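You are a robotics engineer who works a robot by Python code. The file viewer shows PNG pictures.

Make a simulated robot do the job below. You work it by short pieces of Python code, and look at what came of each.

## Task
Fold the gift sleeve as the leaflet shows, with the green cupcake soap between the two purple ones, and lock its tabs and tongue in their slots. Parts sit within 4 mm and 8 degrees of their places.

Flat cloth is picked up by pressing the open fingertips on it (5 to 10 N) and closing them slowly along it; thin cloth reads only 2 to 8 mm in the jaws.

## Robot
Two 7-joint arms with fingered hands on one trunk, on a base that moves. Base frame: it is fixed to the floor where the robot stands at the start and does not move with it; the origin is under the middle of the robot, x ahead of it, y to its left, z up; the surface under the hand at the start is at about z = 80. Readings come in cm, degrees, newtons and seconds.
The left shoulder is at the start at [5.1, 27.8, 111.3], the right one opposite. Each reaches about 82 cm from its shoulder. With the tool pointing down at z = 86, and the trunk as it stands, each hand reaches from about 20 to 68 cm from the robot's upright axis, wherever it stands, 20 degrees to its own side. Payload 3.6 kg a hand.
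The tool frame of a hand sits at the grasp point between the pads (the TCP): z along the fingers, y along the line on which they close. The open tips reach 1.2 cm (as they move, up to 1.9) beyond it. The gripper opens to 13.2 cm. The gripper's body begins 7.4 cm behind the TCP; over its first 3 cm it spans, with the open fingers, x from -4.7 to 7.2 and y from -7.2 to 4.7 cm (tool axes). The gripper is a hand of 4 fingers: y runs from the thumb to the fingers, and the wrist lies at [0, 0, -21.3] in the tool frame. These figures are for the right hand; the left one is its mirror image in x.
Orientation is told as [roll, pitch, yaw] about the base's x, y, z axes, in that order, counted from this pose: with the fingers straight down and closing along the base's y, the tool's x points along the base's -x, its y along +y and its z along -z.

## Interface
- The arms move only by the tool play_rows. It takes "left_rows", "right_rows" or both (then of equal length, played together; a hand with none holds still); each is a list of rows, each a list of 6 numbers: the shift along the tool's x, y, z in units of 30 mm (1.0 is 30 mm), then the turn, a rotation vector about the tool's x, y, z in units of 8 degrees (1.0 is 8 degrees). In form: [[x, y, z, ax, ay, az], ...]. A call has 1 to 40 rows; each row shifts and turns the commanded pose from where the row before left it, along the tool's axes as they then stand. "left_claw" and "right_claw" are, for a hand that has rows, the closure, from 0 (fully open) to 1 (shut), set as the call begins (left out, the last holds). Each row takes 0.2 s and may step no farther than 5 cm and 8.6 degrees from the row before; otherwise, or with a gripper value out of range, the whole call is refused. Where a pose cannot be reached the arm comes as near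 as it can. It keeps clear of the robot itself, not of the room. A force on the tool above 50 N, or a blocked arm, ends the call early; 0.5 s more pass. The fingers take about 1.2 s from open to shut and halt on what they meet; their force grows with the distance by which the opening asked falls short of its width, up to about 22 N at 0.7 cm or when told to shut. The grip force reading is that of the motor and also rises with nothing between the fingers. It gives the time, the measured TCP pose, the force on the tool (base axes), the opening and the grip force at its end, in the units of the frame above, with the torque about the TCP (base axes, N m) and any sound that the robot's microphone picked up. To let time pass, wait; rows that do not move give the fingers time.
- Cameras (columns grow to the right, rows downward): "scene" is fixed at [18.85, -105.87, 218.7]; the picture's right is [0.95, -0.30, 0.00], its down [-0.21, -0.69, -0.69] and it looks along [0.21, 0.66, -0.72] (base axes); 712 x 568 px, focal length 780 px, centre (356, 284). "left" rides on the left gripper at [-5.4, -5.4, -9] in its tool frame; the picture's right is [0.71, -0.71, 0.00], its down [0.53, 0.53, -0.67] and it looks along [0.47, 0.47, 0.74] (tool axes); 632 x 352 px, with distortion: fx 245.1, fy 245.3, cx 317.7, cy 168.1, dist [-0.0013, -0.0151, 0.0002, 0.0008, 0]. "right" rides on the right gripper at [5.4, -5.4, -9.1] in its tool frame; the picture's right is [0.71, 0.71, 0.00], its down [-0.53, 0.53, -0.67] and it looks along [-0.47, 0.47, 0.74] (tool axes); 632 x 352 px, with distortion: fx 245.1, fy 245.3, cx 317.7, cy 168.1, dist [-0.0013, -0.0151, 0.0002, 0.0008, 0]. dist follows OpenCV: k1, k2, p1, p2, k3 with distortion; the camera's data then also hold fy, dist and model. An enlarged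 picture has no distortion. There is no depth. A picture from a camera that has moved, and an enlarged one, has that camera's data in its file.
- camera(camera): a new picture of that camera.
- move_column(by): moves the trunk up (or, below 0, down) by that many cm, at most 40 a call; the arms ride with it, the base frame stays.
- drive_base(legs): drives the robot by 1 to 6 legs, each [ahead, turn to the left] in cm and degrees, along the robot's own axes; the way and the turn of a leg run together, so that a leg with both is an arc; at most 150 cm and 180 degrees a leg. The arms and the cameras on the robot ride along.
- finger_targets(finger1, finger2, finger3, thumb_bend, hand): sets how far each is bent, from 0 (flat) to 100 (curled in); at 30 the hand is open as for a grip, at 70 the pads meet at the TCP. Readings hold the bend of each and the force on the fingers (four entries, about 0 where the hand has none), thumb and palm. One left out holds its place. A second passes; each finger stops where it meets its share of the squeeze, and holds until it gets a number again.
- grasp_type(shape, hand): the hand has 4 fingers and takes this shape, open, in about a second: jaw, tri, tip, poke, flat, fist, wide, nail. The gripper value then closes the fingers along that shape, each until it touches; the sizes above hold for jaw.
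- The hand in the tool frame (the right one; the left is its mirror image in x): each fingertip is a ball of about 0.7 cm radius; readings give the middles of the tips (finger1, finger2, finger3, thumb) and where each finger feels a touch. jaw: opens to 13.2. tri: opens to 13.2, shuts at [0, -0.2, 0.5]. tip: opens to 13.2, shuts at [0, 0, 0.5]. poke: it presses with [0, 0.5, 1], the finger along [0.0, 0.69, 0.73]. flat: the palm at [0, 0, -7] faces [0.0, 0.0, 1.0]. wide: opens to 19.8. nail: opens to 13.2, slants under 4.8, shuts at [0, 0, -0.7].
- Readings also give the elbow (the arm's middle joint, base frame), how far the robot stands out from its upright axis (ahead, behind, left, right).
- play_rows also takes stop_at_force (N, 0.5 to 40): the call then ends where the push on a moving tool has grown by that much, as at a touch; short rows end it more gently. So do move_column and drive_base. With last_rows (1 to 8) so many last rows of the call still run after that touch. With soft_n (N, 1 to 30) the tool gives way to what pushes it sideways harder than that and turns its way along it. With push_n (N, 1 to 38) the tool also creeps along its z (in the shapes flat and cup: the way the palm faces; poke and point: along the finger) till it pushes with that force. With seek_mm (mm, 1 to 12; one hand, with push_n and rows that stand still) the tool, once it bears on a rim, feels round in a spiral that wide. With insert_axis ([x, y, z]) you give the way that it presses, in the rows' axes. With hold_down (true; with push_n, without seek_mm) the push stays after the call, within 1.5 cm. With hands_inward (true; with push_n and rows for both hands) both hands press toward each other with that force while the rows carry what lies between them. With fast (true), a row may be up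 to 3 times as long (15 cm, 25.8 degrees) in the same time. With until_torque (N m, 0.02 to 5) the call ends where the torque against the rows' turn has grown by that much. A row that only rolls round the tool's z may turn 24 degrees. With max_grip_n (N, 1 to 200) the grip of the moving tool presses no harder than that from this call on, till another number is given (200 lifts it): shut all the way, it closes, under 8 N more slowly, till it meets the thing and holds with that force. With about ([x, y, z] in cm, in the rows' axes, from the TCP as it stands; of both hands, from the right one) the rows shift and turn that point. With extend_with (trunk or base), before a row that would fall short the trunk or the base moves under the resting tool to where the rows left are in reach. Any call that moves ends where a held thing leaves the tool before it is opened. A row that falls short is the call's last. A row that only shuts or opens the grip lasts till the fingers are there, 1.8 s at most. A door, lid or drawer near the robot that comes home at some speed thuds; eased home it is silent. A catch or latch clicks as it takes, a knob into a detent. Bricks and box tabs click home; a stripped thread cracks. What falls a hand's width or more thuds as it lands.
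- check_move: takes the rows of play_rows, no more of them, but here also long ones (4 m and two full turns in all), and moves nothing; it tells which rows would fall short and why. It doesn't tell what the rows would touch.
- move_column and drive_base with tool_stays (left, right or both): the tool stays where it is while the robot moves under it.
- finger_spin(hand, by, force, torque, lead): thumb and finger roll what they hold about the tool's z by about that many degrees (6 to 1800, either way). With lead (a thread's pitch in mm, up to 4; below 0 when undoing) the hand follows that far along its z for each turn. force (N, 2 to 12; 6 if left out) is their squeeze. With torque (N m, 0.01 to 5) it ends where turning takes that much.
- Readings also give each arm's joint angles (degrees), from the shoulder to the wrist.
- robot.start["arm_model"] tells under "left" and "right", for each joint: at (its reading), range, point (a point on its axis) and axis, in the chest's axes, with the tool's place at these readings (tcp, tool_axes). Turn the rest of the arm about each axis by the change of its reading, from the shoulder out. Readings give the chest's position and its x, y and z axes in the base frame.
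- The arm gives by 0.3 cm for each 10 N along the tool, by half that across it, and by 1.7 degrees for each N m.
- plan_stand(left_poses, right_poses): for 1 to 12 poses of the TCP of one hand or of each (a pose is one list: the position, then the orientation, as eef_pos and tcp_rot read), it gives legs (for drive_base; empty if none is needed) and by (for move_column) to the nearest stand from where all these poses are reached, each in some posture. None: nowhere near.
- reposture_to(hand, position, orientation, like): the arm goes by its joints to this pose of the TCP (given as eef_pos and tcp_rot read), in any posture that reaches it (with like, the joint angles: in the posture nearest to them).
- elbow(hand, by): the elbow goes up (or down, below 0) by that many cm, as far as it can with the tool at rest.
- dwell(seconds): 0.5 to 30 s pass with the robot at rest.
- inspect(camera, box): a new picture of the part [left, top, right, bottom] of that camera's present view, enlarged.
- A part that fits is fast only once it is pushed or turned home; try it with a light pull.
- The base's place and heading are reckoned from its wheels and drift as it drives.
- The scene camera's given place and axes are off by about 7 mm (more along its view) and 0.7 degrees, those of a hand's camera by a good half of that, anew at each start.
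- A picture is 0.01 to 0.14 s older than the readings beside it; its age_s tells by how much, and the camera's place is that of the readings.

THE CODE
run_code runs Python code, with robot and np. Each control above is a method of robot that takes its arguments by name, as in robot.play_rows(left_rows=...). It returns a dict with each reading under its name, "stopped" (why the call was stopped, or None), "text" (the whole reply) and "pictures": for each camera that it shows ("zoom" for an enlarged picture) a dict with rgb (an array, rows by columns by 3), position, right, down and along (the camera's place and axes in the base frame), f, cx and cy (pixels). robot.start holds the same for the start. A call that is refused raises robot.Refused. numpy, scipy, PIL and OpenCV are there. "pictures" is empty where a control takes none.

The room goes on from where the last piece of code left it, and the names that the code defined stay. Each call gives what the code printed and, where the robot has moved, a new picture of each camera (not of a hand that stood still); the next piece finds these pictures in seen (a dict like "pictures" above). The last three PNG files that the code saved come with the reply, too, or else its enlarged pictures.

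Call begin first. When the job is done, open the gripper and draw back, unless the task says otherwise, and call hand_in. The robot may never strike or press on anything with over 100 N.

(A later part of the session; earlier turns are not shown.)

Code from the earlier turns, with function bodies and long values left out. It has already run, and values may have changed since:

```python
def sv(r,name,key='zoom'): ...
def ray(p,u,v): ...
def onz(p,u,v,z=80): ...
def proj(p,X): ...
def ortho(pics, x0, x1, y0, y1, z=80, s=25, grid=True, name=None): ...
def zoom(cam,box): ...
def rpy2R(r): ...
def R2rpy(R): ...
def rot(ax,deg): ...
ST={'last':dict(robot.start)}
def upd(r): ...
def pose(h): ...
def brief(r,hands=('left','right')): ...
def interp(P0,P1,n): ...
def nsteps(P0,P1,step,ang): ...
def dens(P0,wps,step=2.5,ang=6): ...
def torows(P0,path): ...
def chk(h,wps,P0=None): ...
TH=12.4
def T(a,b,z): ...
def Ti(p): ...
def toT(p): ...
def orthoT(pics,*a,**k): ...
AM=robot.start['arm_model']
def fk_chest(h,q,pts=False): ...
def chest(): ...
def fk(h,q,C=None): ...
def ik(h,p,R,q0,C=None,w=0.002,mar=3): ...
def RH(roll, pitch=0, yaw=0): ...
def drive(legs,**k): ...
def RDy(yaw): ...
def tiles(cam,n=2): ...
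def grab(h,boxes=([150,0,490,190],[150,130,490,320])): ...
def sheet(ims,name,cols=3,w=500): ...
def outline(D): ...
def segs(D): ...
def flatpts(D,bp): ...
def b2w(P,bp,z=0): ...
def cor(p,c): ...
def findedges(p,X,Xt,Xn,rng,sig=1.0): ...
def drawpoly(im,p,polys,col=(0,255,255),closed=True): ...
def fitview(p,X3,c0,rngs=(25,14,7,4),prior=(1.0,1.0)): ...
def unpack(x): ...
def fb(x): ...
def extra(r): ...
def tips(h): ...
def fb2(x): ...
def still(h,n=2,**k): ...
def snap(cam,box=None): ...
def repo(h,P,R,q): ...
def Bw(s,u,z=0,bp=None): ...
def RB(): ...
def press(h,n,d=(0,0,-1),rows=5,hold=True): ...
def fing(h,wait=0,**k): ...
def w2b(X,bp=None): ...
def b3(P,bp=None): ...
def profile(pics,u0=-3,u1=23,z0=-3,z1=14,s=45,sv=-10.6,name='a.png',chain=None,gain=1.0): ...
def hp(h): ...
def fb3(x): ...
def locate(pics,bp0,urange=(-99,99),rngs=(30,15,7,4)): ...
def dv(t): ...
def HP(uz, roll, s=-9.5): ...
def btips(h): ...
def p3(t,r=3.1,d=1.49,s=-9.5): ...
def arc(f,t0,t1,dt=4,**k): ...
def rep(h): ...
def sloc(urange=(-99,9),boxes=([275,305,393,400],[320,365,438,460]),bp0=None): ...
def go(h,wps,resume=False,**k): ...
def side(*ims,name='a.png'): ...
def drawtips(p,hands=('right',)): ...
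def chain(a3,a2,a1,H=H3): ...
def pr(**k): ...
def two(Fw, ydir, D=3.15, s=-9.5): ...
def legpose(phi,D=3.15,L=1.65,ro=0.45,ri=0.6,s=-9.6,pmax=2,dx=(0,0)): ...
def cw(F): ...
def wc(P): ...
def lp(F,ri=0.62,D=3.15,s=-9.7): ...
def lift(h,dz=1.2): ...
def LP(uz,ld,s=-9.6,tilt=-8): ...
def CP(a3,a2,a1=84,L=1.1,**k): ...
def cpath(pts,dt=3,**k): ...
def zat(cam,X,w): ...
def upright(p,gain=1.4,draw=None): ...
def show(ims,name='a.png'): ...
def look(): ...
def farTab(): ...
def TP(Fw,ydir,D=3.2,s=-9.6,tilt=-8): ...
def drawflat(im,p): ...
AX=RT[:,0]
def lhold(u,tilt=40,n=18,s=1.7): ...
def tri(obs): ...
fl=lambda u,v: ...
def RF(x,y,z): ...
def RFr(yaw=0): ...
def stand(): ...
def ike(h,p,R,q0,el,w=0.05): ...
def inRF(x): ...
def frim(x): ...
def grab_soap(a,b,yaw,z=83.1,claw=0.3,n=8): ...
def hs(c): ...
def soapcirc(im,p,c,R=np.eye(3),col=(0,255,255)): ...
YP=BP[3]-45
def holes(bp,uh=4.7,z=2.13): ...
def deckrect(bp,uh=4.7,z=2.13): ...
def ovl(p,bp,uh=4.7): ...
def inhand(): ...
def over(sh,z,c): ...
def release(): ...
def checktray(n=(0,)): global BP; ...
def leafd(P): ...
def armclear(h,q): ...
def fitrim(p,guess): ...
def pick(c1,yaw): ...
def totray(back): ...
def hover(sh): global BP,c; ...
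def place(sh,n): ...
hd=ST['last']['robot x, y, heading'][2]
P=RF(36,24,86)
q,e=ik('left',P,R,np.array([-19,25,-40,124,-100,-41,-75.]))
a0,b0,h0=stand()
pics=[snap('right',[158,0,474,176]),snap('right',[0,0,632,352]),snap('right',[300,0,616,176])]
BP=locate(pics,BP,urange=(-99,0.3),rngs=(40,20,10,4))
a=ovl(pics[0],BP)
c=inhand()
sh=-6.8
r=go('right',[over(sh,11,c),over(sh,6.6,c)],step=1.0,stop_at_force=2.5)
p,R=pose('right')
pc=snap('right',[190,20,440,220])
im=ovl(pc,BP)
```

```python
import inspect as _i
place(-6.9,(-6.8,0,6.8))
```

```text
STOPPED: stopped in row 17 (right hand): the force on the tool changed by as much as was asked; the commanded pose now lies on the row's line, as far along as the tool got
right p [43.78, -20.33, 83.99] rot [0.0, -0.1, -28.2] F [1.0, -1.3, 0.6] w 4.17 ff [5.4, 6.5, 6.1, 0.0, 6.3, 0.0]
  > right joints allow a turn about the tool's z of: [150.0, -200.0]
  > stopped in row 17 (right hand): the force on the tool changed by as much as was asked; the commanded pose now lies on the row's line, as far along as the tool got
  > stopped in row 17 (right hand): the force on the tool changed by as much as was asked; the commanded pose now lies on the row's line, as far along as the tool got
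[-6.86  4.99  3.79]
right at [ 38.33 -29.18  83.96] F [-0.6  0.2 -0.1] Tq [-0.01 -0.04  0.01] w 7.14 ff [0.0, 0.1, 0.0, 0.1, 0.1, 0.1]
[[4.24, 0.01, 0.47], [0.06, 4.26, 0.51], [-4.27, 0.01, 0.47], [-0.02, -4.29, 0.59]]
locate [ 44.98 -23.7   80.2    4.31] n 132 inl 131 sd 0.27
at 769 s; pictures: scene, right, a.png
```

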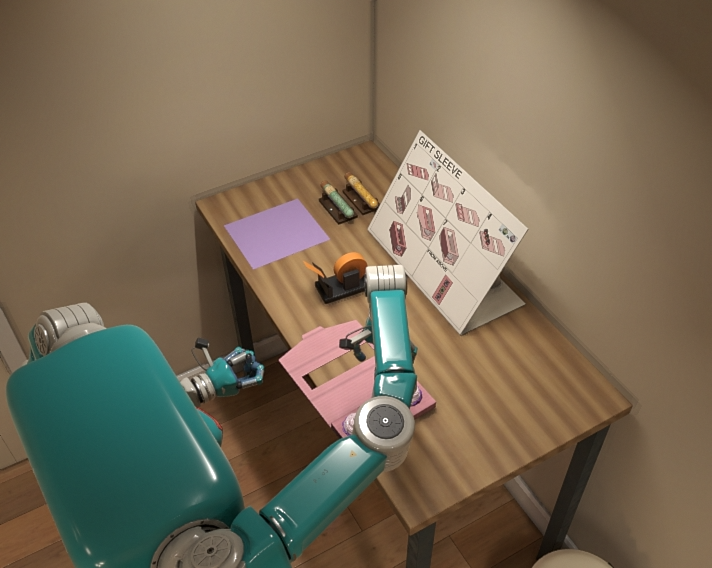

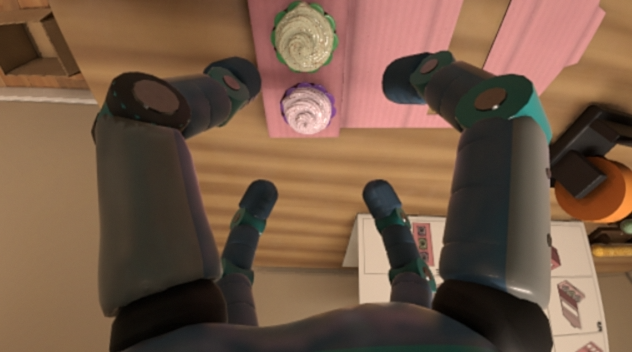

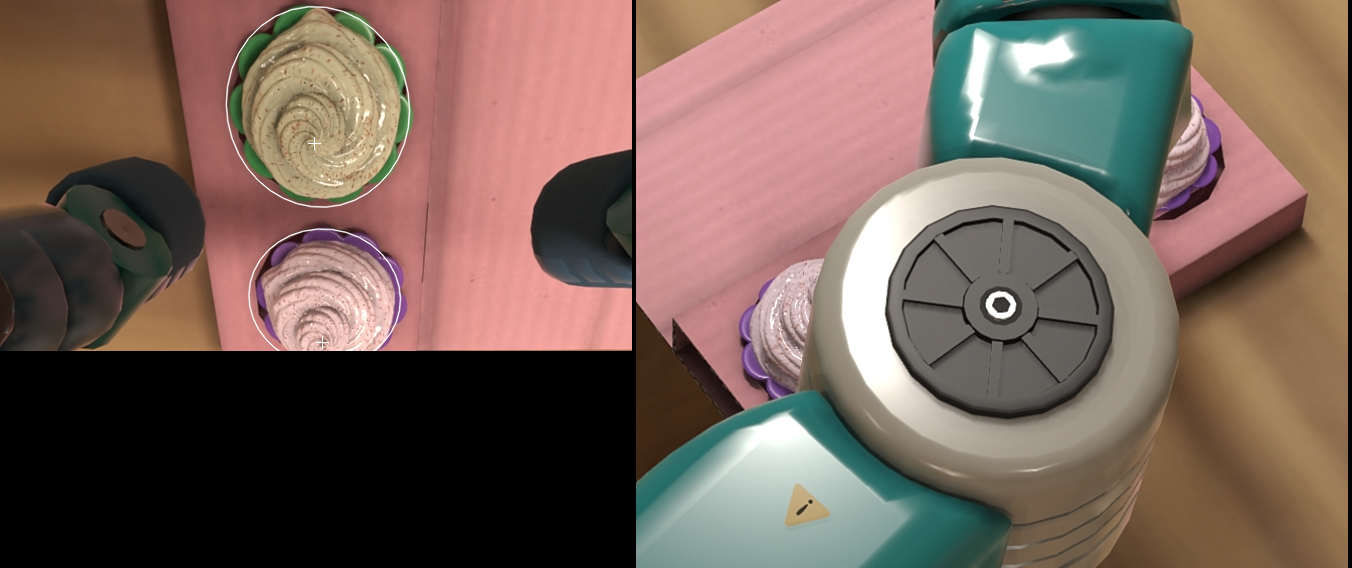

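```python
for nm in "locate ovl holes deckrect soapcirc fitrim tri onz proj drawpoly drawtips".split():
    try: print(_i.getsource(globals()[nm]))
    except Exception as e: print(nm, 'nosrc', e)
p,R=pose('right'); r=go('right',[(T(39,-28,99),R)],step=2); upd(robot.dwell(seconds=.5))
checktray((-6.8,0,6.8))
```

```text
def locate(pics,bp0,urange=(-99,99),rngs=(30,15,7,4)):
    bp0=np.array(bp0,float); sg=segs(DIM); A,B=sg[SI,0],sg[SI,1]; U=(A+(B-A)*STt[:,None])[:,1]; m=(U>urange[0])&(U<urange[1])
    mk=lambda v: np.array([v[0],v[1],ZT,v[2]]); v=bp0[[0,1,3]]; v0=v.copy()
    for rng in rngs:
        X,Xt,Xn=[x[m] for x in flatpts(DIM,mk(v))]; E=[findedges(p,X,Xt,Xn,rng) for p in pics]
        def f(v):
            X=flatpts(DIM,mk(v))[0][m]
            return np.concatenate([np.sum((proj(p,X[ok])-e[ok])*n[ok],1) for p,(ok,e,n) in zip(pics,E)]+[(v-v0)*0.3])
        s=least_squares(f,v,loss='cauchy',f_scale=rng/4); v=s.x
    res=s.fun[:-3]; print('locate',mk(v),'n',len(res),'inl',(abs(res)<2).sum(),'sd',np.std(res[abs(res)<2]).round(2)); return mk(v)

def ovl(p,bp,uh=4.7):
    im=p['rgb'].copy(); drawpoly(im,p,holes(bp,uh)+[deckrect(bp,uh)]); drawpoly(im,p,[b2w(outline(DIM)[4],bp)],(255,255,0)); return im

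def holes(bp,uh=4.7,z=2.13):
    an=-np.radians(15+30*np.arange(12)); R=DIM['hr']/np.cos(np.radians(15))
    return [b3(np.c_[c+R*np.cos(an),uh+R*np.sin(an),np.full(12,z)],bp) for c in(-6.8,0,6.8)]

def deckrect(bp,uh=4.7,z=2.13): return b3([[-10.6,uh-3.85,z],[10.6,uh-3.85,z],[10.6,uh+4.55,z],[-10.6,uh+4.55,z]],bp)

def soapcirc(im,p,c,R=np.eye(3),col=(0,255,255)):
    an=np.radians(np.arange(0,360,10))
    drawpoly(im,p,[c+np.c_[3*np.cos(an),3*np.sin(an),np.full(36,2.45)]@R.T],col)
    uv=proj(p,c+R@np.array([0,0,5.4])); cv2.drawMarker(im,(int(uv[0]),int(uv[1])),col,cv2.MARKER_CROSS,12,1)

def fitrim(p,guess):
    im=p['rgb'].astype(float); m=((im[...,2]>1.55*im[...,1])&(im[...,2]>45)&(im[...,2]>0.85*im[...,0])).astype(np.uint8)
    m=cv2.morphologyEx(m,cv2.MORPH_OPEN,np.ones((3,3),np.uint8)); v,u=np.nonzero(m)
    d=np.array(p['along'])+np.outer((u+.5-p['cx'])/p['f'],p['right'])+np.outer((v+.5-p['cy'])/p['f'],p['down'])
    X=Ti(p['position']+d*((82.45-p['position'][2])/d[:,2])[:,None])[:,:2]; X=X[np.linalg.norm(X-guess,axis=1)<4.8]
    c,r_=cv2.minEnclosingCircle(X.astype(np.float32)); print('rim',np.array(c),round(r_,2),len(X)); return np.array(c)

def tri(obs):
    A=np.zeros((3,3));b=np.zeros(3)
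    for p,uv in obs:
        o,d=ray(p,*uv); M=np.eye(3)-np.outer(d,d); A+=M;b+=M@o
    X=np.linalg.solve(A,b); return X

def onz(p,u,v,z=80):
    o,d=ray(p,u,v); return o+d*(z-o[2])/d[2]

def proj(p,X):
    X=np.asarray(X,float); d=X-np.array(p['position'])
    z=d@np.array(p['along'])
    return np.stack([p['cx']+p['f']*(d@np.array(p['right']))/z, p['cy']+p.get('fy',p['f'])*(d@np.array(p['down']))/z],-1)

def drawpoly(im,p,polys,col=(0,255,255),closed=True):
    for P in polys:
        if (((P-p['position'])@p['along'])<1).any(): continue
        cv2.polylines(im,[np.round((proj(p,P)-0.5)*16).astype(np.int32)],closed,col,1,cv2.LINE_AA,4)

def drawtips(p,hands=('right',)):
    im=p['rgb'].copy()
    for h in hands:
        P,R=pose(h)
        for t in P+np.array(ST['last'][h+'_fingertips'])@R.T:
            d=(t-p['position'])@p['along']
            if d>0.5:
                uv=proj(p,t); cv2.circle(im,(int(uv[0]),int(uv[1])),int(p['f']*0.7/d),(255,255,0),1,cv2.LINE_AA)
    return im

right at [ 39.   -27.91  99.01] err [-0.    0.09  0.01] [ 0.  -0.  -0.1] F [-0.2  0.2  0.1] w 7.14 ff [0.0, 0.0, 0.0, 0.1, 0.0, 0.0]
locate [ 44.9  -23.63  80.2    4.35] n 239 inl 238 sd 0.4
at 771 s; pictures: scene, right, a.png
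```

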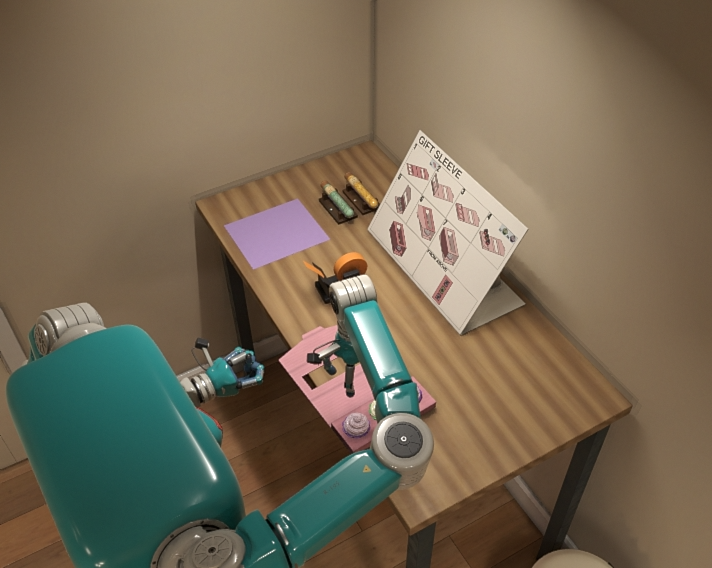

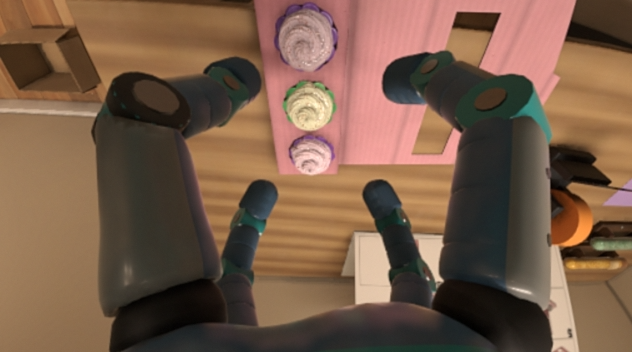

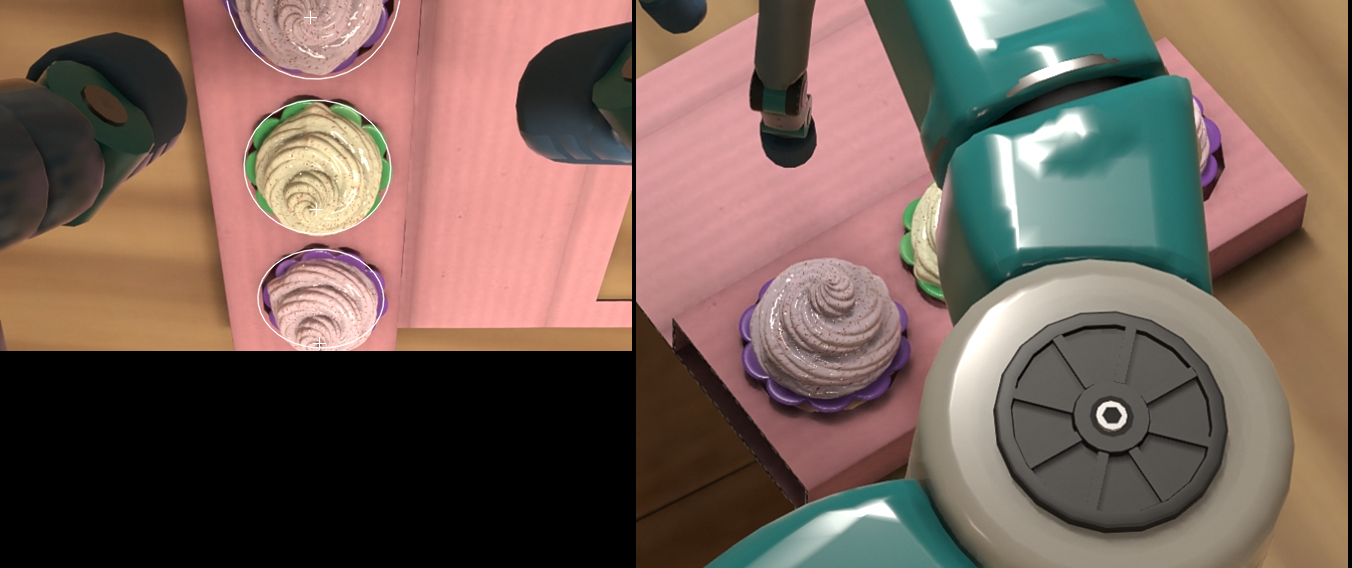

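```python
ims=[]
for s_ in (6.8,-6.8):
    pc=zat('right',b3([s_,4.7,3]),110); im=pc['rgb'].copy(); soapcirc(im,pc,b3([s_,4.7,0]),col=(255,255,255)); ims.append(im)
show(ims,'a.png')
show([zoom('scene',[380,170,480,250])['rgb'],zoom('scene',[375,205,475,285])['rgb']],'b.png')
print(stand(), ST['last']['chest position'])
```

```text
(np.float64(-6.309496233543966), np.float64(-31.817354655579), 3.5) [1.64, -32.52, 112.73]
at 771 s; pictures: a.png, b.png
```

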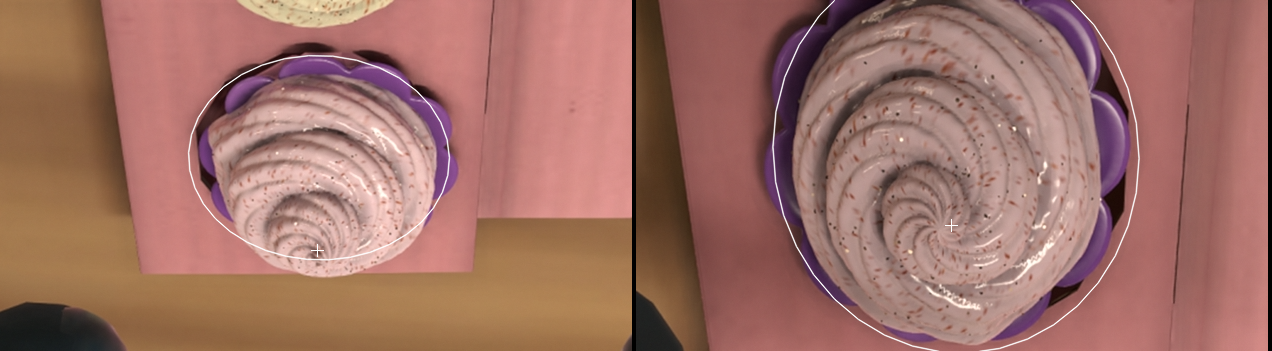

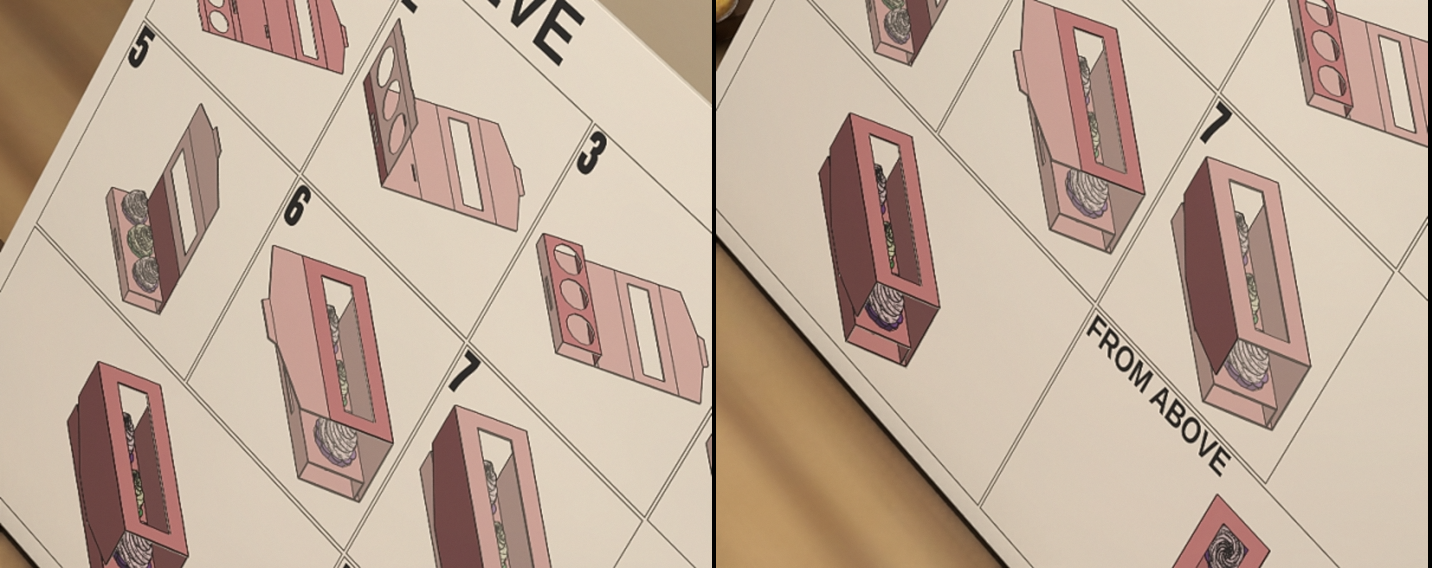

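```python
p,R=pose('right'); r=go('right',[(b3([0,14,17]),RB()@RDy(-45))],step=2)
r=upd(robot.grasp_type(shape='fist',hand='right')); print(r['right_fingertips'],r['right_bend'])
r=fing('right',finger1=45,finger2=45)
r=upd(robot.grasp_type(shape='tip',hand='left')); print(r['left_fingertips'],r['left_bend']); print(r['text'])
```

```text
right at [ 46.13 -37.66  97.22] err [ 0.16 -0.07  0.02] [0.   0.   0.05] F [ 0.5 -0.1 -0.4] w 7.14 ff [0.0, 0.0, 0.0, 0.0, 0.0, 0.0]
[[0.28, 0.08, -0.28], [0.07, 0.63, 0.1], [-0.27, -0.03, -0.32], [0.08, 0.76, -1.16]] [75.0, 72.0, 75.0, 78.0]
right tips [[1.2, 0.02, -0.65], [0.01, 1.54, -0.12], [-0.03, 0.04, -0.8], [-0.03, 0.79, -1.9]] bend [72.0, 67.0, 78.0, 89.0] ff [0.1, 0.0, 0.0, 0.1, 0.0, 0.0]
[[-8.09, 0.04, 0.27], [0.01, 5.96, 0.96], [7.66, -0.05, 0.34], [-0.05, -6.69, 0.66]] [21.0, 38.0, 26.0, 32.0]
time: 776.2
left_eef_pos: [28.86, 0.45, 86.01]
left_tcp_rot: [-89.9, 0.0, 106.5]
left_contact_force: [-0.7, -0.2, -0.2]
left_torque: [0.03, 0.01, 0.03]
left_grip_width: 13.07
left_grip_force: 0.1
left_shape: tip
left_bend: [21.0, 38.0, 26.0, 32.0]
left_finger forces: [0.0, 0.1, 0.0, 0.0, 0.1, 0.1]
left_fingertips: [[-8.09, 0.04, 0.27], [0.01, 5.96, 0.96], [7.66, -0.05, 0.34], [-0.05, -6.69, 0.66]]
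left_joint angles: [-19.8, 32.4, -37.7, 131.8, -74.4, -42.9, -96.1]
left_elbow: [-18.15, 6.8, 86.66]
right_eef_pos: [53.11, -26.86, 97.23]
right_tcp_rot: [0.0, 0.0, -28.2]
right_contact_force: [-0.5, -1.2, -0.5]
right_torque: [-0.02, 0.01, 0.01]
right_grip_width: 1.34
right_grip_force: 0.0
right_shape: fingers
right_bend: [64.0, 59.0, 79.0, 94.0]
right_finger forces: [0.1, 0.1, 0.0, 0.0, 0.0, 0.1]
right_fingertips: [[2.12, -0.11, -0.15], [-0.01, 2.58, 0.34], [0.09, 0.01, -0.87], [-0.04, 0.75, -2.0]]
right_joint angles: [86.6, 31.2, -62.6, 77.0, 86.7, -98.9, 16.6]
right_elbow: [44.19, -54.22, 114.35]
trunk travel left (down, up): [-40.4, 27.2]
robot x, y, heading: [0.67, -32.43, 15.9]
stands out: [56.6, 25.5, 50.5, 39.6]
chest position: [1.64, -32.52, 112.74]
chest axes: [[0.9602, 0.277, -0.037], [-0.2772, 0.9608, 0.0], [0.0356, 0.0103, 0.9993]]
at 776 s; pictures: scene, right, left
```

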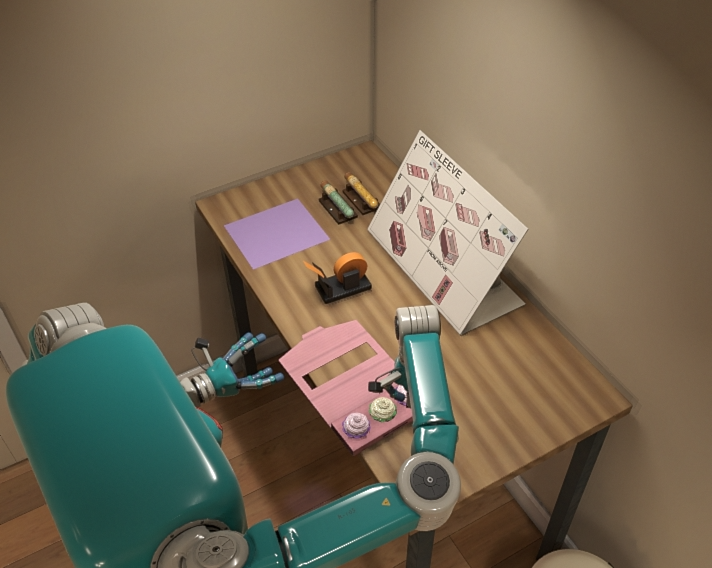

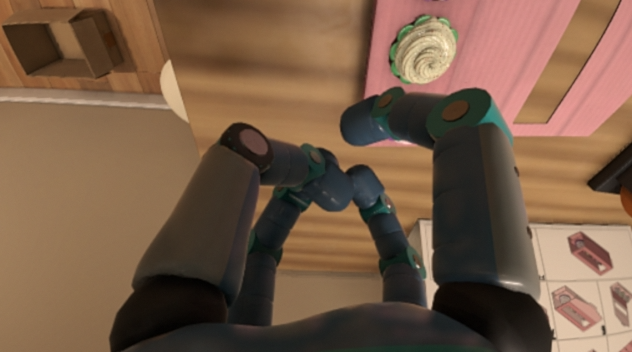

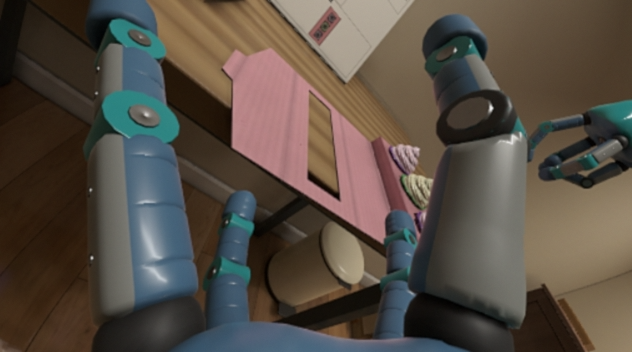

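```python
r=fing('right',wait=1.5,finger1=45,finger2=45,finger3=100,thumb_bend=100)
r=fing('left',wait=1.0,finger1=0,finger3=0)
LEN=np.array([7.4,9.26,6.4,1.22])
def chain(a):
    P=[np.array([0,-0.1])]; d=180.
    for L,x in zip(LEN,list(a)+[0]*(4-len(a))): d-=x; P.append(P[-1]+L*dv(d))
    return np.array(P)
def FP(a,d=3.3,tw=0,s=-9.6,tilt=0):
    # left pinch on the flap, d from the flap crease; tw = extra clockwise twist
    C=chain(a); fd=180-sum(a[:3]); uz=C[2]+d*dv(fd)
    R=RB()@RH(fd-tw)@rot([1,0,0],tilt); return (b3([s,uz[0],uz[1]])-R@np.array([0,0,0.5]),R)
def apath(A,st=5,**k):
    out=[]
    for a,b in zip(A[:-1],A[1:]):
        a=np.array(a,float);b=np.array(b,float); n=max(1,int(np.ceil(abs(b-a).max()/st)))
        for t in np.linspace(0,1,n+1)[1:]:
            x=a+(b-a)*t; out.append(FP(x[:3],tw=x[3] if len(x)>3 else 0,**k))
    return out
W=[FP((0,0,0),s=-14),FP((0,0,0))]+apath([(0,0,0,0),(90,15,0,0),(107,30,0,0),(55,105,0,0),(65,60,0,0),(65,60,125,20)],st=20)
print(len(W)); r=chk('left',W)
```

```text
right tips [[4.59, 0.01, 0.44], [0.02, 4.86, 0.57], [1.04, 0.06, -1.84], [0.05, 2.37, -3.29]] bend [46.0, 45.0, 86.0, 99.0] ff [0.0, 0.0, 0.0, 0.0, 0.0, 0.0]
left tips [[-10.04, 0.0, -1.47], [-0.04, 7.33, 0.51], [10.04, 0.04, -1.44], [0.03, -7.32, 0.53]] bend [0.0, 30.0, 0.0, 30.0] ff [0.0, 0.0, 0.1, 0.1, 0.1, 0.0]
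22
left hand would fall short: row 6, 7, 8, 9, 10, 11, 12, 13, 14, 15, 16, 17, 18, 19, 20, 21, 22, 23 (row 6: joint 6, 7 at its end (1 is at the shoulder); short by 2.2 cm and 7.0 degrees; another posture of the arm reaches the last pose; with extend_with the robot looks for a place from which the rows are in reach)
left fingertips at the last pose, as now bent (base frame): [[38.9, -19.9, 81.2], [42.8, -26.4, 91.3], [38.9, -19.9, 101.4], [38.6, -12.4, 91.3]]
at 782 s; pictures: scene, right, left
```

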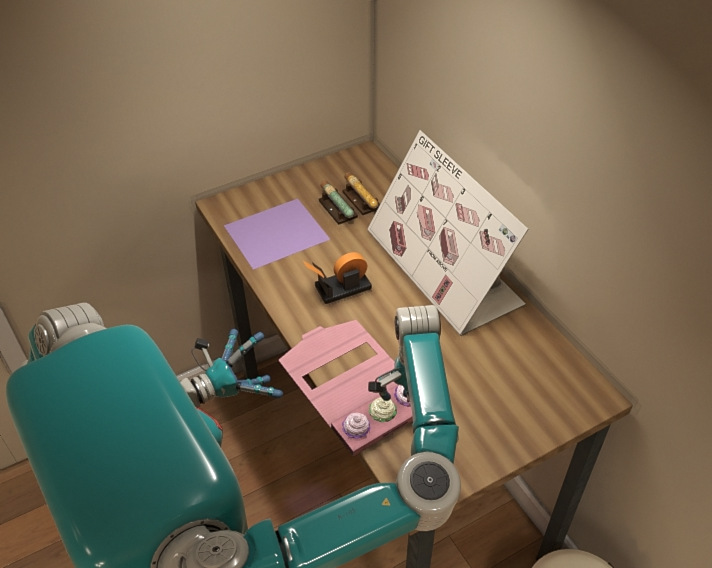

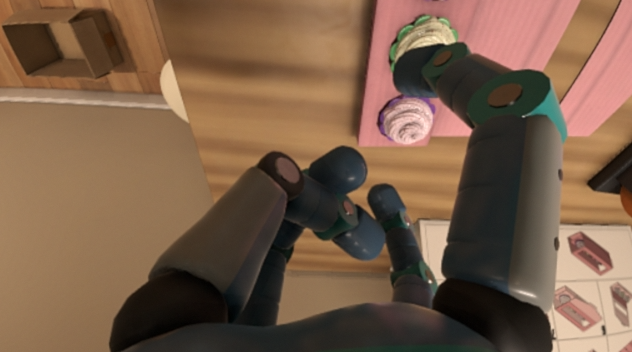

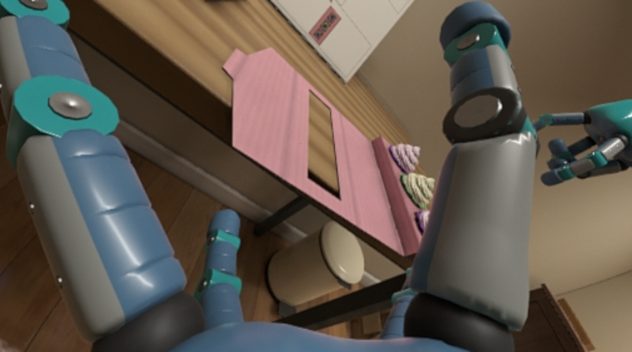

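```python
print(AM['left']['range']); print(np.round(AM['left']['axis'],2)); print(np.round(AM['left']['point'],1)); print(AM['left']['at'],AM['left']['tcp'],AM['left']['tool_axes'])
q=np.array(ST['last']['left_joint angles'])
for w in W:
    q,e=ik('left',w[0],w[1],q); print(w2b(w[0]).round(1),q.round(0),round(e,2),Ti(fk('left',q)[2][3]).round(0))
```

```text
[[-66.0, 170.0], [-23.0, 147.0], [-147.0, 147.0], [2.0, 144.0], [-164.0, 164.0], [-115.0, 115.0], [-172.0, 172.0]]
[[ 0.   -0.96 -0.3 ]
 [ 0.18 -0.29  0.94]
 [-0.47 -0.86 -0.18]
 [ 0.63 -0.19 -0.75]
 [-0.27  0.86 -0.44]
 [ 0.95  0.32  0.05]
 [-0.05  0.    1.  ]]
[[ 1.9 21.4  0.2]
 [ 3.9 27.8  1.7]
 [ 8.3 35.9  3.4]
 [20.3 53.4  9.1]
 [25.  46.9 14.6]
 [30.2 30.1 23.2]
 [30.5 30.1 17.7]]
[79.62, 78.64, -32.66, 122.35, -60.01, 115.22, -18.82] [31.31, 30.13, 1.96] [[-0.9987, -0.0001, -0.0502], [-0.0001, 1.0, 0.0], [0.0502, 0.0, -0.9987]]
[-14.5 -20.   -0.1] [-17.  33. -40. 119. -86. -43. -79.] 0.0 [-15.  11.  87.]
[-10.1 -20.   -0.1] [-11.  31. -38. 115. -80. -41. -82.] 0.0 [-11.  10.  85.]
[-10.1 -18.8   6.7] [  -6.   37.  -41.  128.  -64.  -51. -119.] 0.0 [-8. 13. 87.]
[-10.1 -15.3  12.7] [   4.   36.  -47.  137.  -55.  -65. -152.] 0.0 [-3. 13. 86.]
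[-10.1 -10.1  17.1] [  34.   37.  -70.  140.  -48.  -96. -169.] 0.0 [12. 12. 91.]
[-10.1  -3.6  19.4] [  64.   33.  -90.  134.  -31. -112. -169.] 2.99 [ 23.   7. 102.]
[-10.1   3.3  19.4] [  88.   23. -101.  123.   -5. -112. -169.] 5.83 [ 28.  -2. 112.]
[-10.1  11.3  15.5] [ 116.  -12. -118.  102.   39. -112. -164.] 0.0 [ 22. -22. 119.]
[-10.1  10.5  14.9] [ 117.  -12. -120.  103.   40. -112. -167.] 0.0 [ 22. -23. 119.]
[-10.1   9.6  13.8] [ 118.  -14. -123.  104.   42. -110. -169.] 0.0 [ 21. -23. 119.]
[-10.1   8.5  12.2] [ 119.  -17. -127.  103.   46. -107. -169.] 0.0 [ 20. -25. 119.]
[-10.1   7.6  10.3] [ 120.  -20. -131.  104.   48. -105. -169.] 0.6 [ 20. -26. 118.]
[-10.1   6.8  12.8] [ 121.  -16. -128.  108.   46. -108. -160.] 0.0 [ 20. -24. 120.]
[-10.1   5.6  15. ] [ 121.  -10. -125.  113.   43. -111. -151.] 0.0 [ 22. -22. 122.]
[-10.1   4.1  16.9] [ 123.   -7. -124.  118.   43. -112. -138.] 0.0 [ 22. -21. 123.]
[-10.1   4.8  16.2] [ 126.  -11. -126.  116.   47. -108. -156.] 0.0 [ 20. -23. 124.]
[-10.1   5.3  15.3] [ 135.  -19. -130.  113.   55.  -99. -169.] 0.0 [ 16. -27. 124.]
[-10.1   5.5  14.3] [ 142.  -20. -135.  124.   51.  -92. -169.] 6.8 [ 14. -28. 126.]
[-10.1   5.3  13.3] [ 153.  -20. -141.  135.   39.  -81. -169.] 13.8 [ 11. -29. 129.]
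[-10.1   4.9  12.3] [ 167.  -20. -144.  141.   24.  -64. -169.] 20.18 [  5. -30. 132.]
[-10.1   4.2  11.6] [ 167.  -20. -144.  141.   17.  -59. -169.] 27.75 [  5. -30. 132.]
[-10.1   3.3  11.1] [ 123.  -20. -135.  111. -130.  104.  -91.] 0.0 [ 19. -26. 120.]
at 782 s; pictures: none, as the robot has not moved
```

```python
FLIP=[180]
def FP(a,d=3.3,tw=0,s=-9.6,tilt=0):
    C=chain(a); fd=180-sum(a[:3]); uz=C[2]+d*dv(fd)
    R=RB()@RH(fd-tw)@rot([1,0,0],tilt)@rot([0,0,1],FLIP[0]); return (b3([s,uz[0],uz[1]])-R@np.array([0,0,0.5]),R)
p,R=pose('left')
W0=[(p+T(-2,0,2),RB()@RH(270)),(p+T(-2,0,2),RB()@RH(359))]
W=W0+[FP((0,0,0),s=-14),FP((0,0,0))]+apath([(0,0,0,0),(90,15,0,0),(107,30,0,0),(55,105,0,0),(65,60,0,0),(65,60,125,20)],st=20)
q=np.array(ST['last']['left_joint angles'])
for w in W:
    q,e=ik('left',w[0],w[1],q); print(w2b(w[0]).round(1),q.round(0),round(e,2),Ti(fk('left',q)[2][3]).round(0))
r=chk('left',W)
def HOLD(u=7.45,z=2.83,pitch=48,s=0):
    R=RB()@rot(AX,90-pitch)@RDy(-45); t=np.array(ST['last']['right_fingertips'])[:2].mean(0)
    return (b3([s,u,z])-R@t,R)
h=HOLD(); print(w2b(h[0]),w2b(h[0]-h[1][:,2]*21.3)); r=chk('right',[HOLD(z=8),h])
```

```text
[-17.4 -19.2   7.7] [-39.   1. -19. 136. -43.  -8. -54.] 0.0 [-24.  -7.  87.]
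[-17.4 -19.2   7.7] [-41.  -4. -17. 136.   1.  -6. -11.] 0.0 [-24. -10.  88.]
[-14.5 -20.   -0.1] [-33.  -3. -12. 118.   3.   5.  -9.] 0.0 [-21.  -8.  86.]
[-10.1 -20.   -0.1] [-25.  -4.  -9. 114.   3.   2.  -9.] 0.0 [-17.  -8.  84.]
[-10.1 -18.8   6.7] [-25.  -6. -12. 127. -10. -12. -21.] 0.0 [-17.  -9.  84.]
[-10.1 -15.3  12.7] [-23.  -8. -20. 135. -24. -24. -34.] 0.0 [-15. -10.  84.]
[-10.1 -10.1  17.1] [-19. -13. -32. 137. -40. -34. -50.] 0.0 [-12. -13.  84.]
[-10.1  -3.6  19.4] [-15. -18. -43. 132. -57. -40. -63.] 0.0 [-10. -16.  84.]
[-10.1   3.3  19.4] [ -8. -20. -50. 121. -72. -47. -70.] 0.0 [ -7. -17.  84.]
[-10.1  11.3  15.5] [  4. -20. -56. 102. -82. -59. -81.] 0.0 [ -2. -17.  84.]
[-10.1  10.5  14.9] [  3. -18. -56. 103. -81. -59. -86.] 0.0 [ -2. -16.  84.]
[-10.1   9.6  13.8] [  3. -16. -56. 103. -81. -59. -90.] 0.0 [ -3. -15.  83.]
[-10.1   8.5  12.2] [  3. -13. -56. 104. -81. -58. -94.] 0.0 [ -3. -13.  83.]
[-10.1   7.6  10.3] [  2. -10. -56. 103. -82. -58. -96.] 0.0 [ -3. -12.  83.]
[-10.1   6.8  12.8] [  1. -12. -55. 108. -79. -57. -90.] 0.0 [ -4. -12.  83.]
[-10.1   5.6  15. ] [  0. -12. -54. 113. -77. -56. -85.] 0.0 [ -4. -13.  83.]
[-10.1   4.1  16.9] [ -1. -13. -52. 117. -73. -55. -80.] 0.0 [ -5. -13.  83.]
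[-10.1   4.8  16.2] [  1. -12. -54. 115. -74. -58. -97.] 0.0 [ -4. -12.  83.]
[-10.1   5.3  15.3] [   3.  -10.  -55.  114.  -74.  -60. -114.] 0.0 [ -3. -11.  83.]
[-10.1   5.5  14.3] [   5.   -8.  -56.  112.  -74.  -62. -132.] 0.0 [ -2. -10.  82.]
[-10.1   5.3  13.3] [   7.   -6.  -57.  111.  -74.  -65. -150.] 0.0 [-1. -9. 82.]
[-10.1   4.9  12.3] [   9.   -3.  -59.  111.  -73.  -67. -168.] 0.0 [ 0. -8. 82.]
[-10.1   4.2  11.6] [  42.   12.  -81.  112.  -52. -102. -169.] 0.0 [16. -1. 89.]
[-10.1   3.3  11.1] [  60.   16.  -96.  112.  -35. -112. -169.] 2.04 [23. -1. 97.]
every row is in reach
left fingertips at the last pose, as now bent (base frame): [[38.9, -19.9, 101.4], [38.6, -12.4, 91.3], [38.9, -19.9, 81.2], [42.8, -26.4, 91.3]]
[-0.04 10.33  0.97] [-0.04 24.58 16.8 ]
every row is in reach
right fingertips at the last pose, as now bent (base frame): [[47.8, -21.7, 83.1], [54.2, -19.6, 83.1], [51.1, -24.4, 83.4], [53.7, -23.9, 84.9]]
at 782 s; pictures: scene
```

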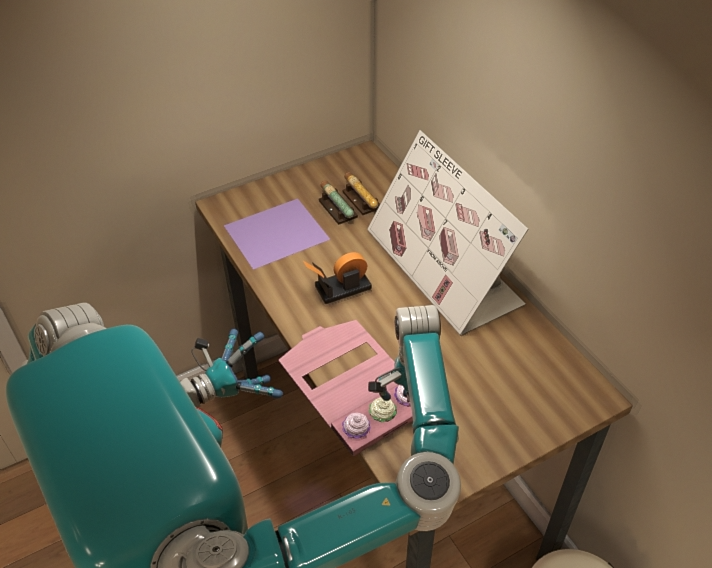

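```python
r=go('right',[HOLD(u=10,z=12),HOLD(u=7.6,z=4.6)],step=1.5,ang=5,stop_at_force=4)
print(btips('right'))
r=go('left',W0,step=2,ang=8)
r=upd(robot.dwell(seconds=.5))
p1=zat('scene',b3([0,7,3]),110); p2=snap('right',[158,0,474,176]); p3=snap('right',[0,0,632,352])
show([drawtips(p1),upright(p3,draw=lambda im,p: drawpoly(im,p,holes(BP)+[deckrect(BP)]))])
```

```text
right at [ 45.5  -34.12  83.14] err [-0.16 -0.03  0.2 ] [ 0.25  0.04 -0.03] F [-0.7 -0.3  0.7] w 5.11 ff [0.0, 0.0, 0.0, 0.0, 0.0, 0.0]
[[-3.54  7.69  4.79]
 [ 3.22  7.56  4.84]
 [-1.25 11.19  5.22]
 [ 1.51 11.55  6.66]]
left at [26.07 -5.82 87.8 ] err [-0.03  0.01 -0.11] [-0.29 -0.12 -0.15] F [-0.2 -0.5 -0.3] w 11.09 ff [0.1, 0.0, 0.0, 0.1, 0.0, 0.0]
at 795 s; pictures: scene, right, left, a.png
```

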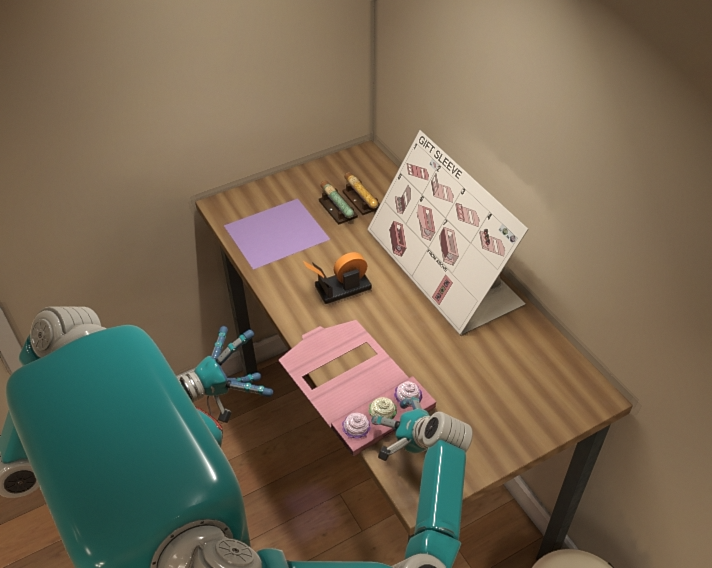

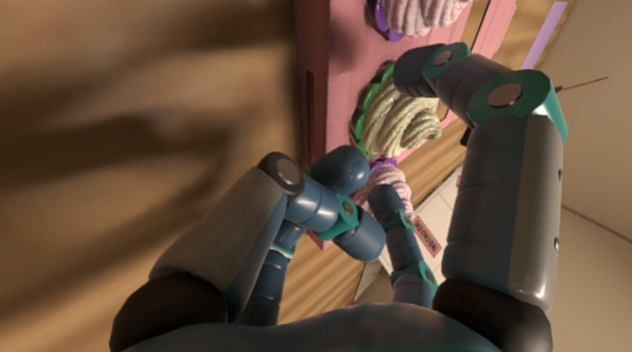

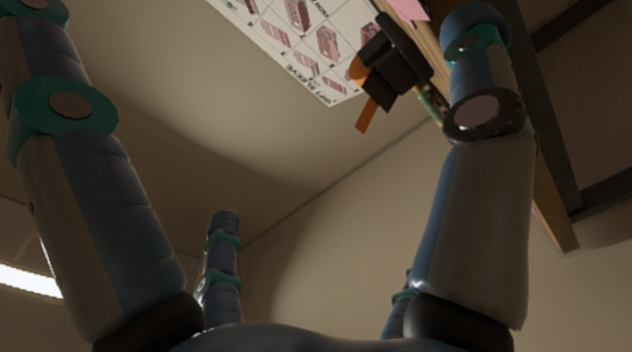

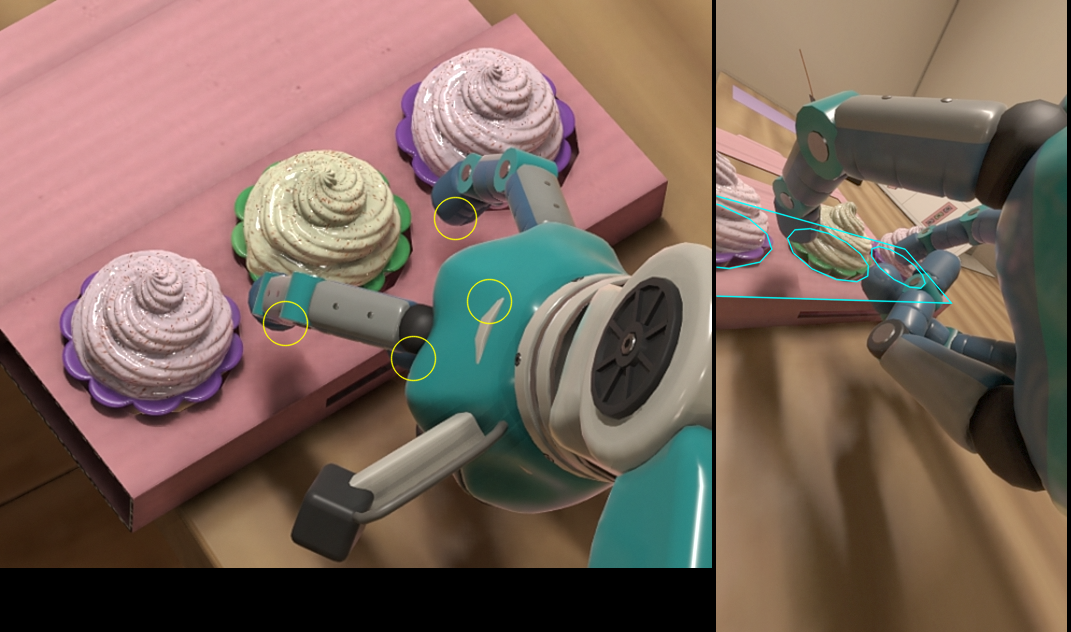

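```python
r=go('right',[HOLD(u=7.45,z=3.5),HOLD(u=7.45,z=2.4)],step=0.25,stop_at_force=3,cmd=True)
print(btips('right'))
r=press('right',10,rows=8); print(btips('right'))
r=go('left',[FP((0,0,0),s=-14.5)],step=2,ang=6)
r=still('left',8,left_claw=0.85); r=fing('left',wait=1.0,finger1=0,finger3=0)
print(btips('left'))
p1=zat('scene',b3([-10,-19,0]),110)
show([drawtips(p1,('left',)),upright(snap('left',[0,0,632,352]))])
```

```text
right at [ 45.44 -34.03  81.06] err [-0.2  -0.09  0.32] [ 0.42 -0.19  0.03] F [ 0.8 -0.8  2. ] w 5.24 ff [2.3, 0.3, 0.0, 0.0, 0.0, 0.0]
[[-3.69  7.65  2.78]
 [ 3.15  7.57  2.78]
 [-1.24 11.08  3.06]
 [ 1.41 11.55  4.54]]
right at [ 45.47 -34.06  81.03] F [-0.  -0.1  2. ] Tq [ 0.08 -0.01  0.  ] w 5.24 ff [1.0, 1.0, 0.1, 0.0, 0.0, 0.0]
  > stopped in row 2 (right hand): the held thing left the tool; the commanded pose is now the measured one
[[-3.72  7.53  2.84]
 [ 3.29  7.5   2.82]
 [-1.21 11.11  3.04]
 [ 1.45 11.58  4.5 ]]
left at [28.38 -4.76 80.26] err [-0.05  0.11  0.16] [-0.11  0.09 -0.15] F [ 0.5 -0.2  0.7] w 11.09 ff [0.1, 0.0, 0.0, 0.0, 0.0, 0.0]
left at [28.32 -4.9  80.19] F [-0.8  0.5 -0.2] Tq [ 0.01 -0.   -0.04] w 2.03 ff [0.1, 0.1, 0.0, 0.1, 0.0, 0.0]
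left tips [[-9.89, -0.07, -1.21], [0.04, 1.59, 0.52], [10.11, -0.03, -1.41], [0.0, -1.71, 0.47]] bend [0.0, 64.0, 0.0, 64.0] ff [0.0, 0.0, 0.0, 0.0, 0.0, 0.0]
[[-16.35 -10.05  -0.06]
 [-14.59 -19.98   1.58]
 [-16.5  -30.05  -0.06]
 [-14.65 -19.94  -1.72]]
at 805 s; pictures: scene, right, left, a.png
```

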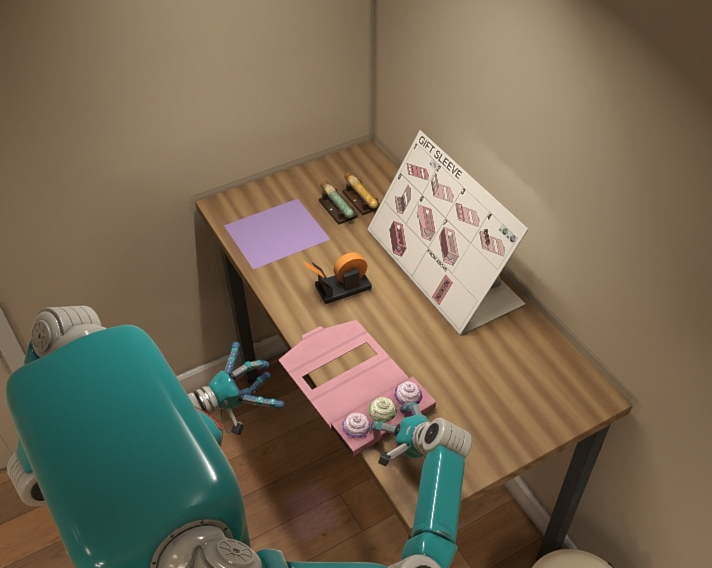

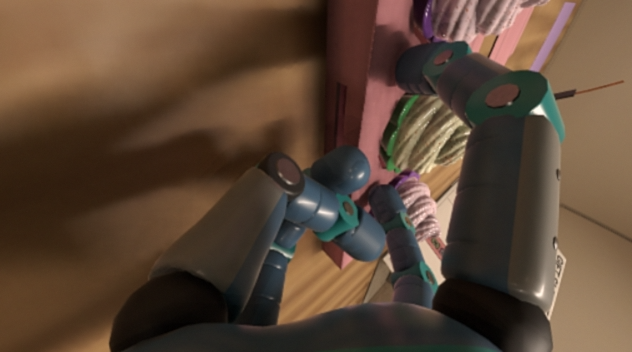

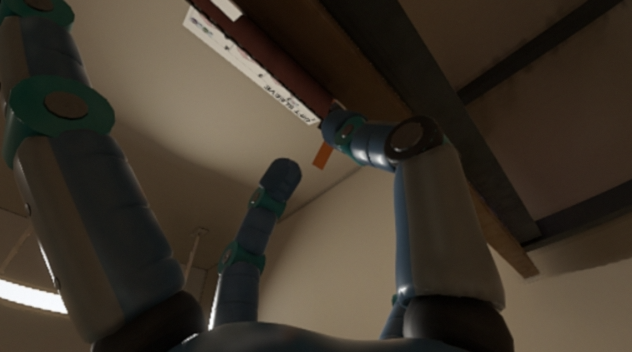

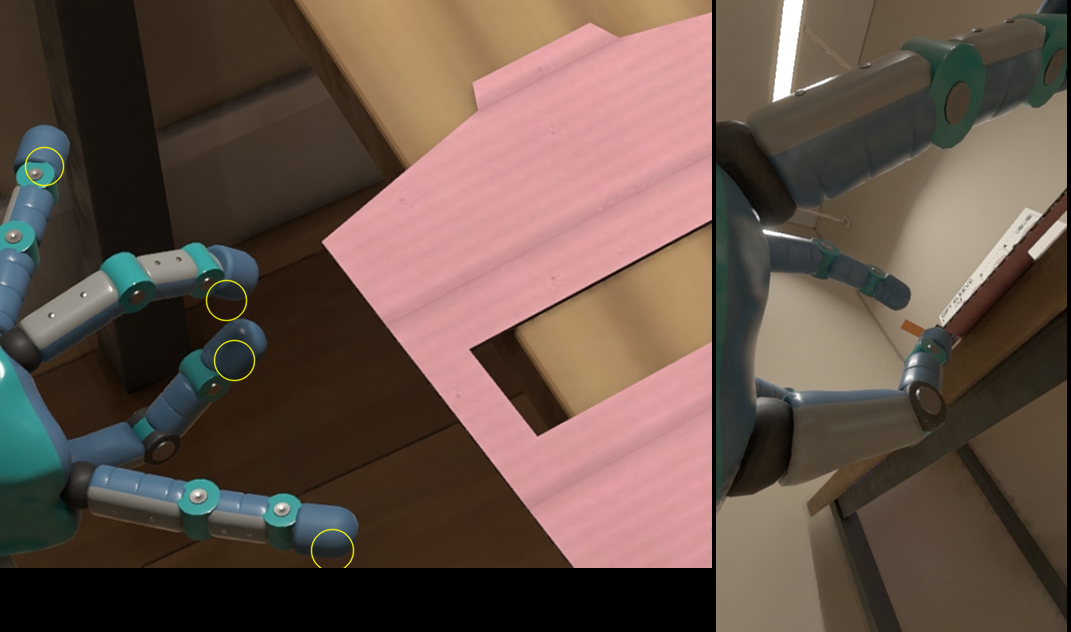

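```python
r=press('right',10,rows=8); print(btips('right'))
r=still('left',8,left_claw=1.0,max_grip_n=200); print(r['left_fingertips'],r['left_bend'],r['left_shape'])
r=still('left',6,left_claw=0.85); print(r['left_fingertips'],r['left_bend'])
r=still('left',6); print(r['left_fingertips'],r['left_bend'],r['right_finger forces'])
```

```text
right at [ 45.61 -33.92  80.96] F [-0.2 -0.2  9.1] Tq [0.27 0.   0.02] w 5.31 ff [4.4, 4.4, 0.0, 0.1, 0.0, 0.0]
[[-3.57  7.43  2.79]
 [ 3.45  7.48  2.81]
 [-1.13 10.94  2.97]
 [ 1.59 11.5   4.42]]
left at [28.37 -4.88 80.19] F [ 0.2 -0.   0.2] Tq [-0.02 -0.03  0.01] w 0.0 ff [0.0, 0.0, 0.0, 0.0, 0.0, 0.0]
[[-7.62, -0.03, 0.47], [-0.02, 0.42, 0.47], [7.55, 0.02, 0.48], [0.01, -0.18, 0.34]] [27.0, 71.0, 28.0, 70.0] tip
left at [28.37 -4.88 80.19] F [ 0.1 -0.3  0.5] Tq [ 0.   -0.04  0.01] w 2.08 ff [0.0, 0.0, 0.0, 0.1, 0.1, 0.0]
[[-9.58, -0.04, -0.87], [0.0, 1.57, 0.48], [9.51, 0.04, -0.74], [0.02, -1.72, 0.46]] [6.0, 64.0, 6.0, 63.0]
left at [28.37 -4.88 80.19] F [ 0.3  0.3 -0.1] Tq [-0.04 -0.   -0.01] w 2.08 ff [0.0, 0.0, 0.0, 0.1, 0.0, 0.0]
[[-9.58, -0.04, -0.87], [0.0, 1.57, 0.48], [9.51, 0.04, -0.74], [0.02, -1.72, 0.46]] [6.0, 64.0, 6.0, 63.0] [4.6, 5.7, 0.0, 0.0, 0.0, 0.1]
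at 813 s; pictures: scene, left
```

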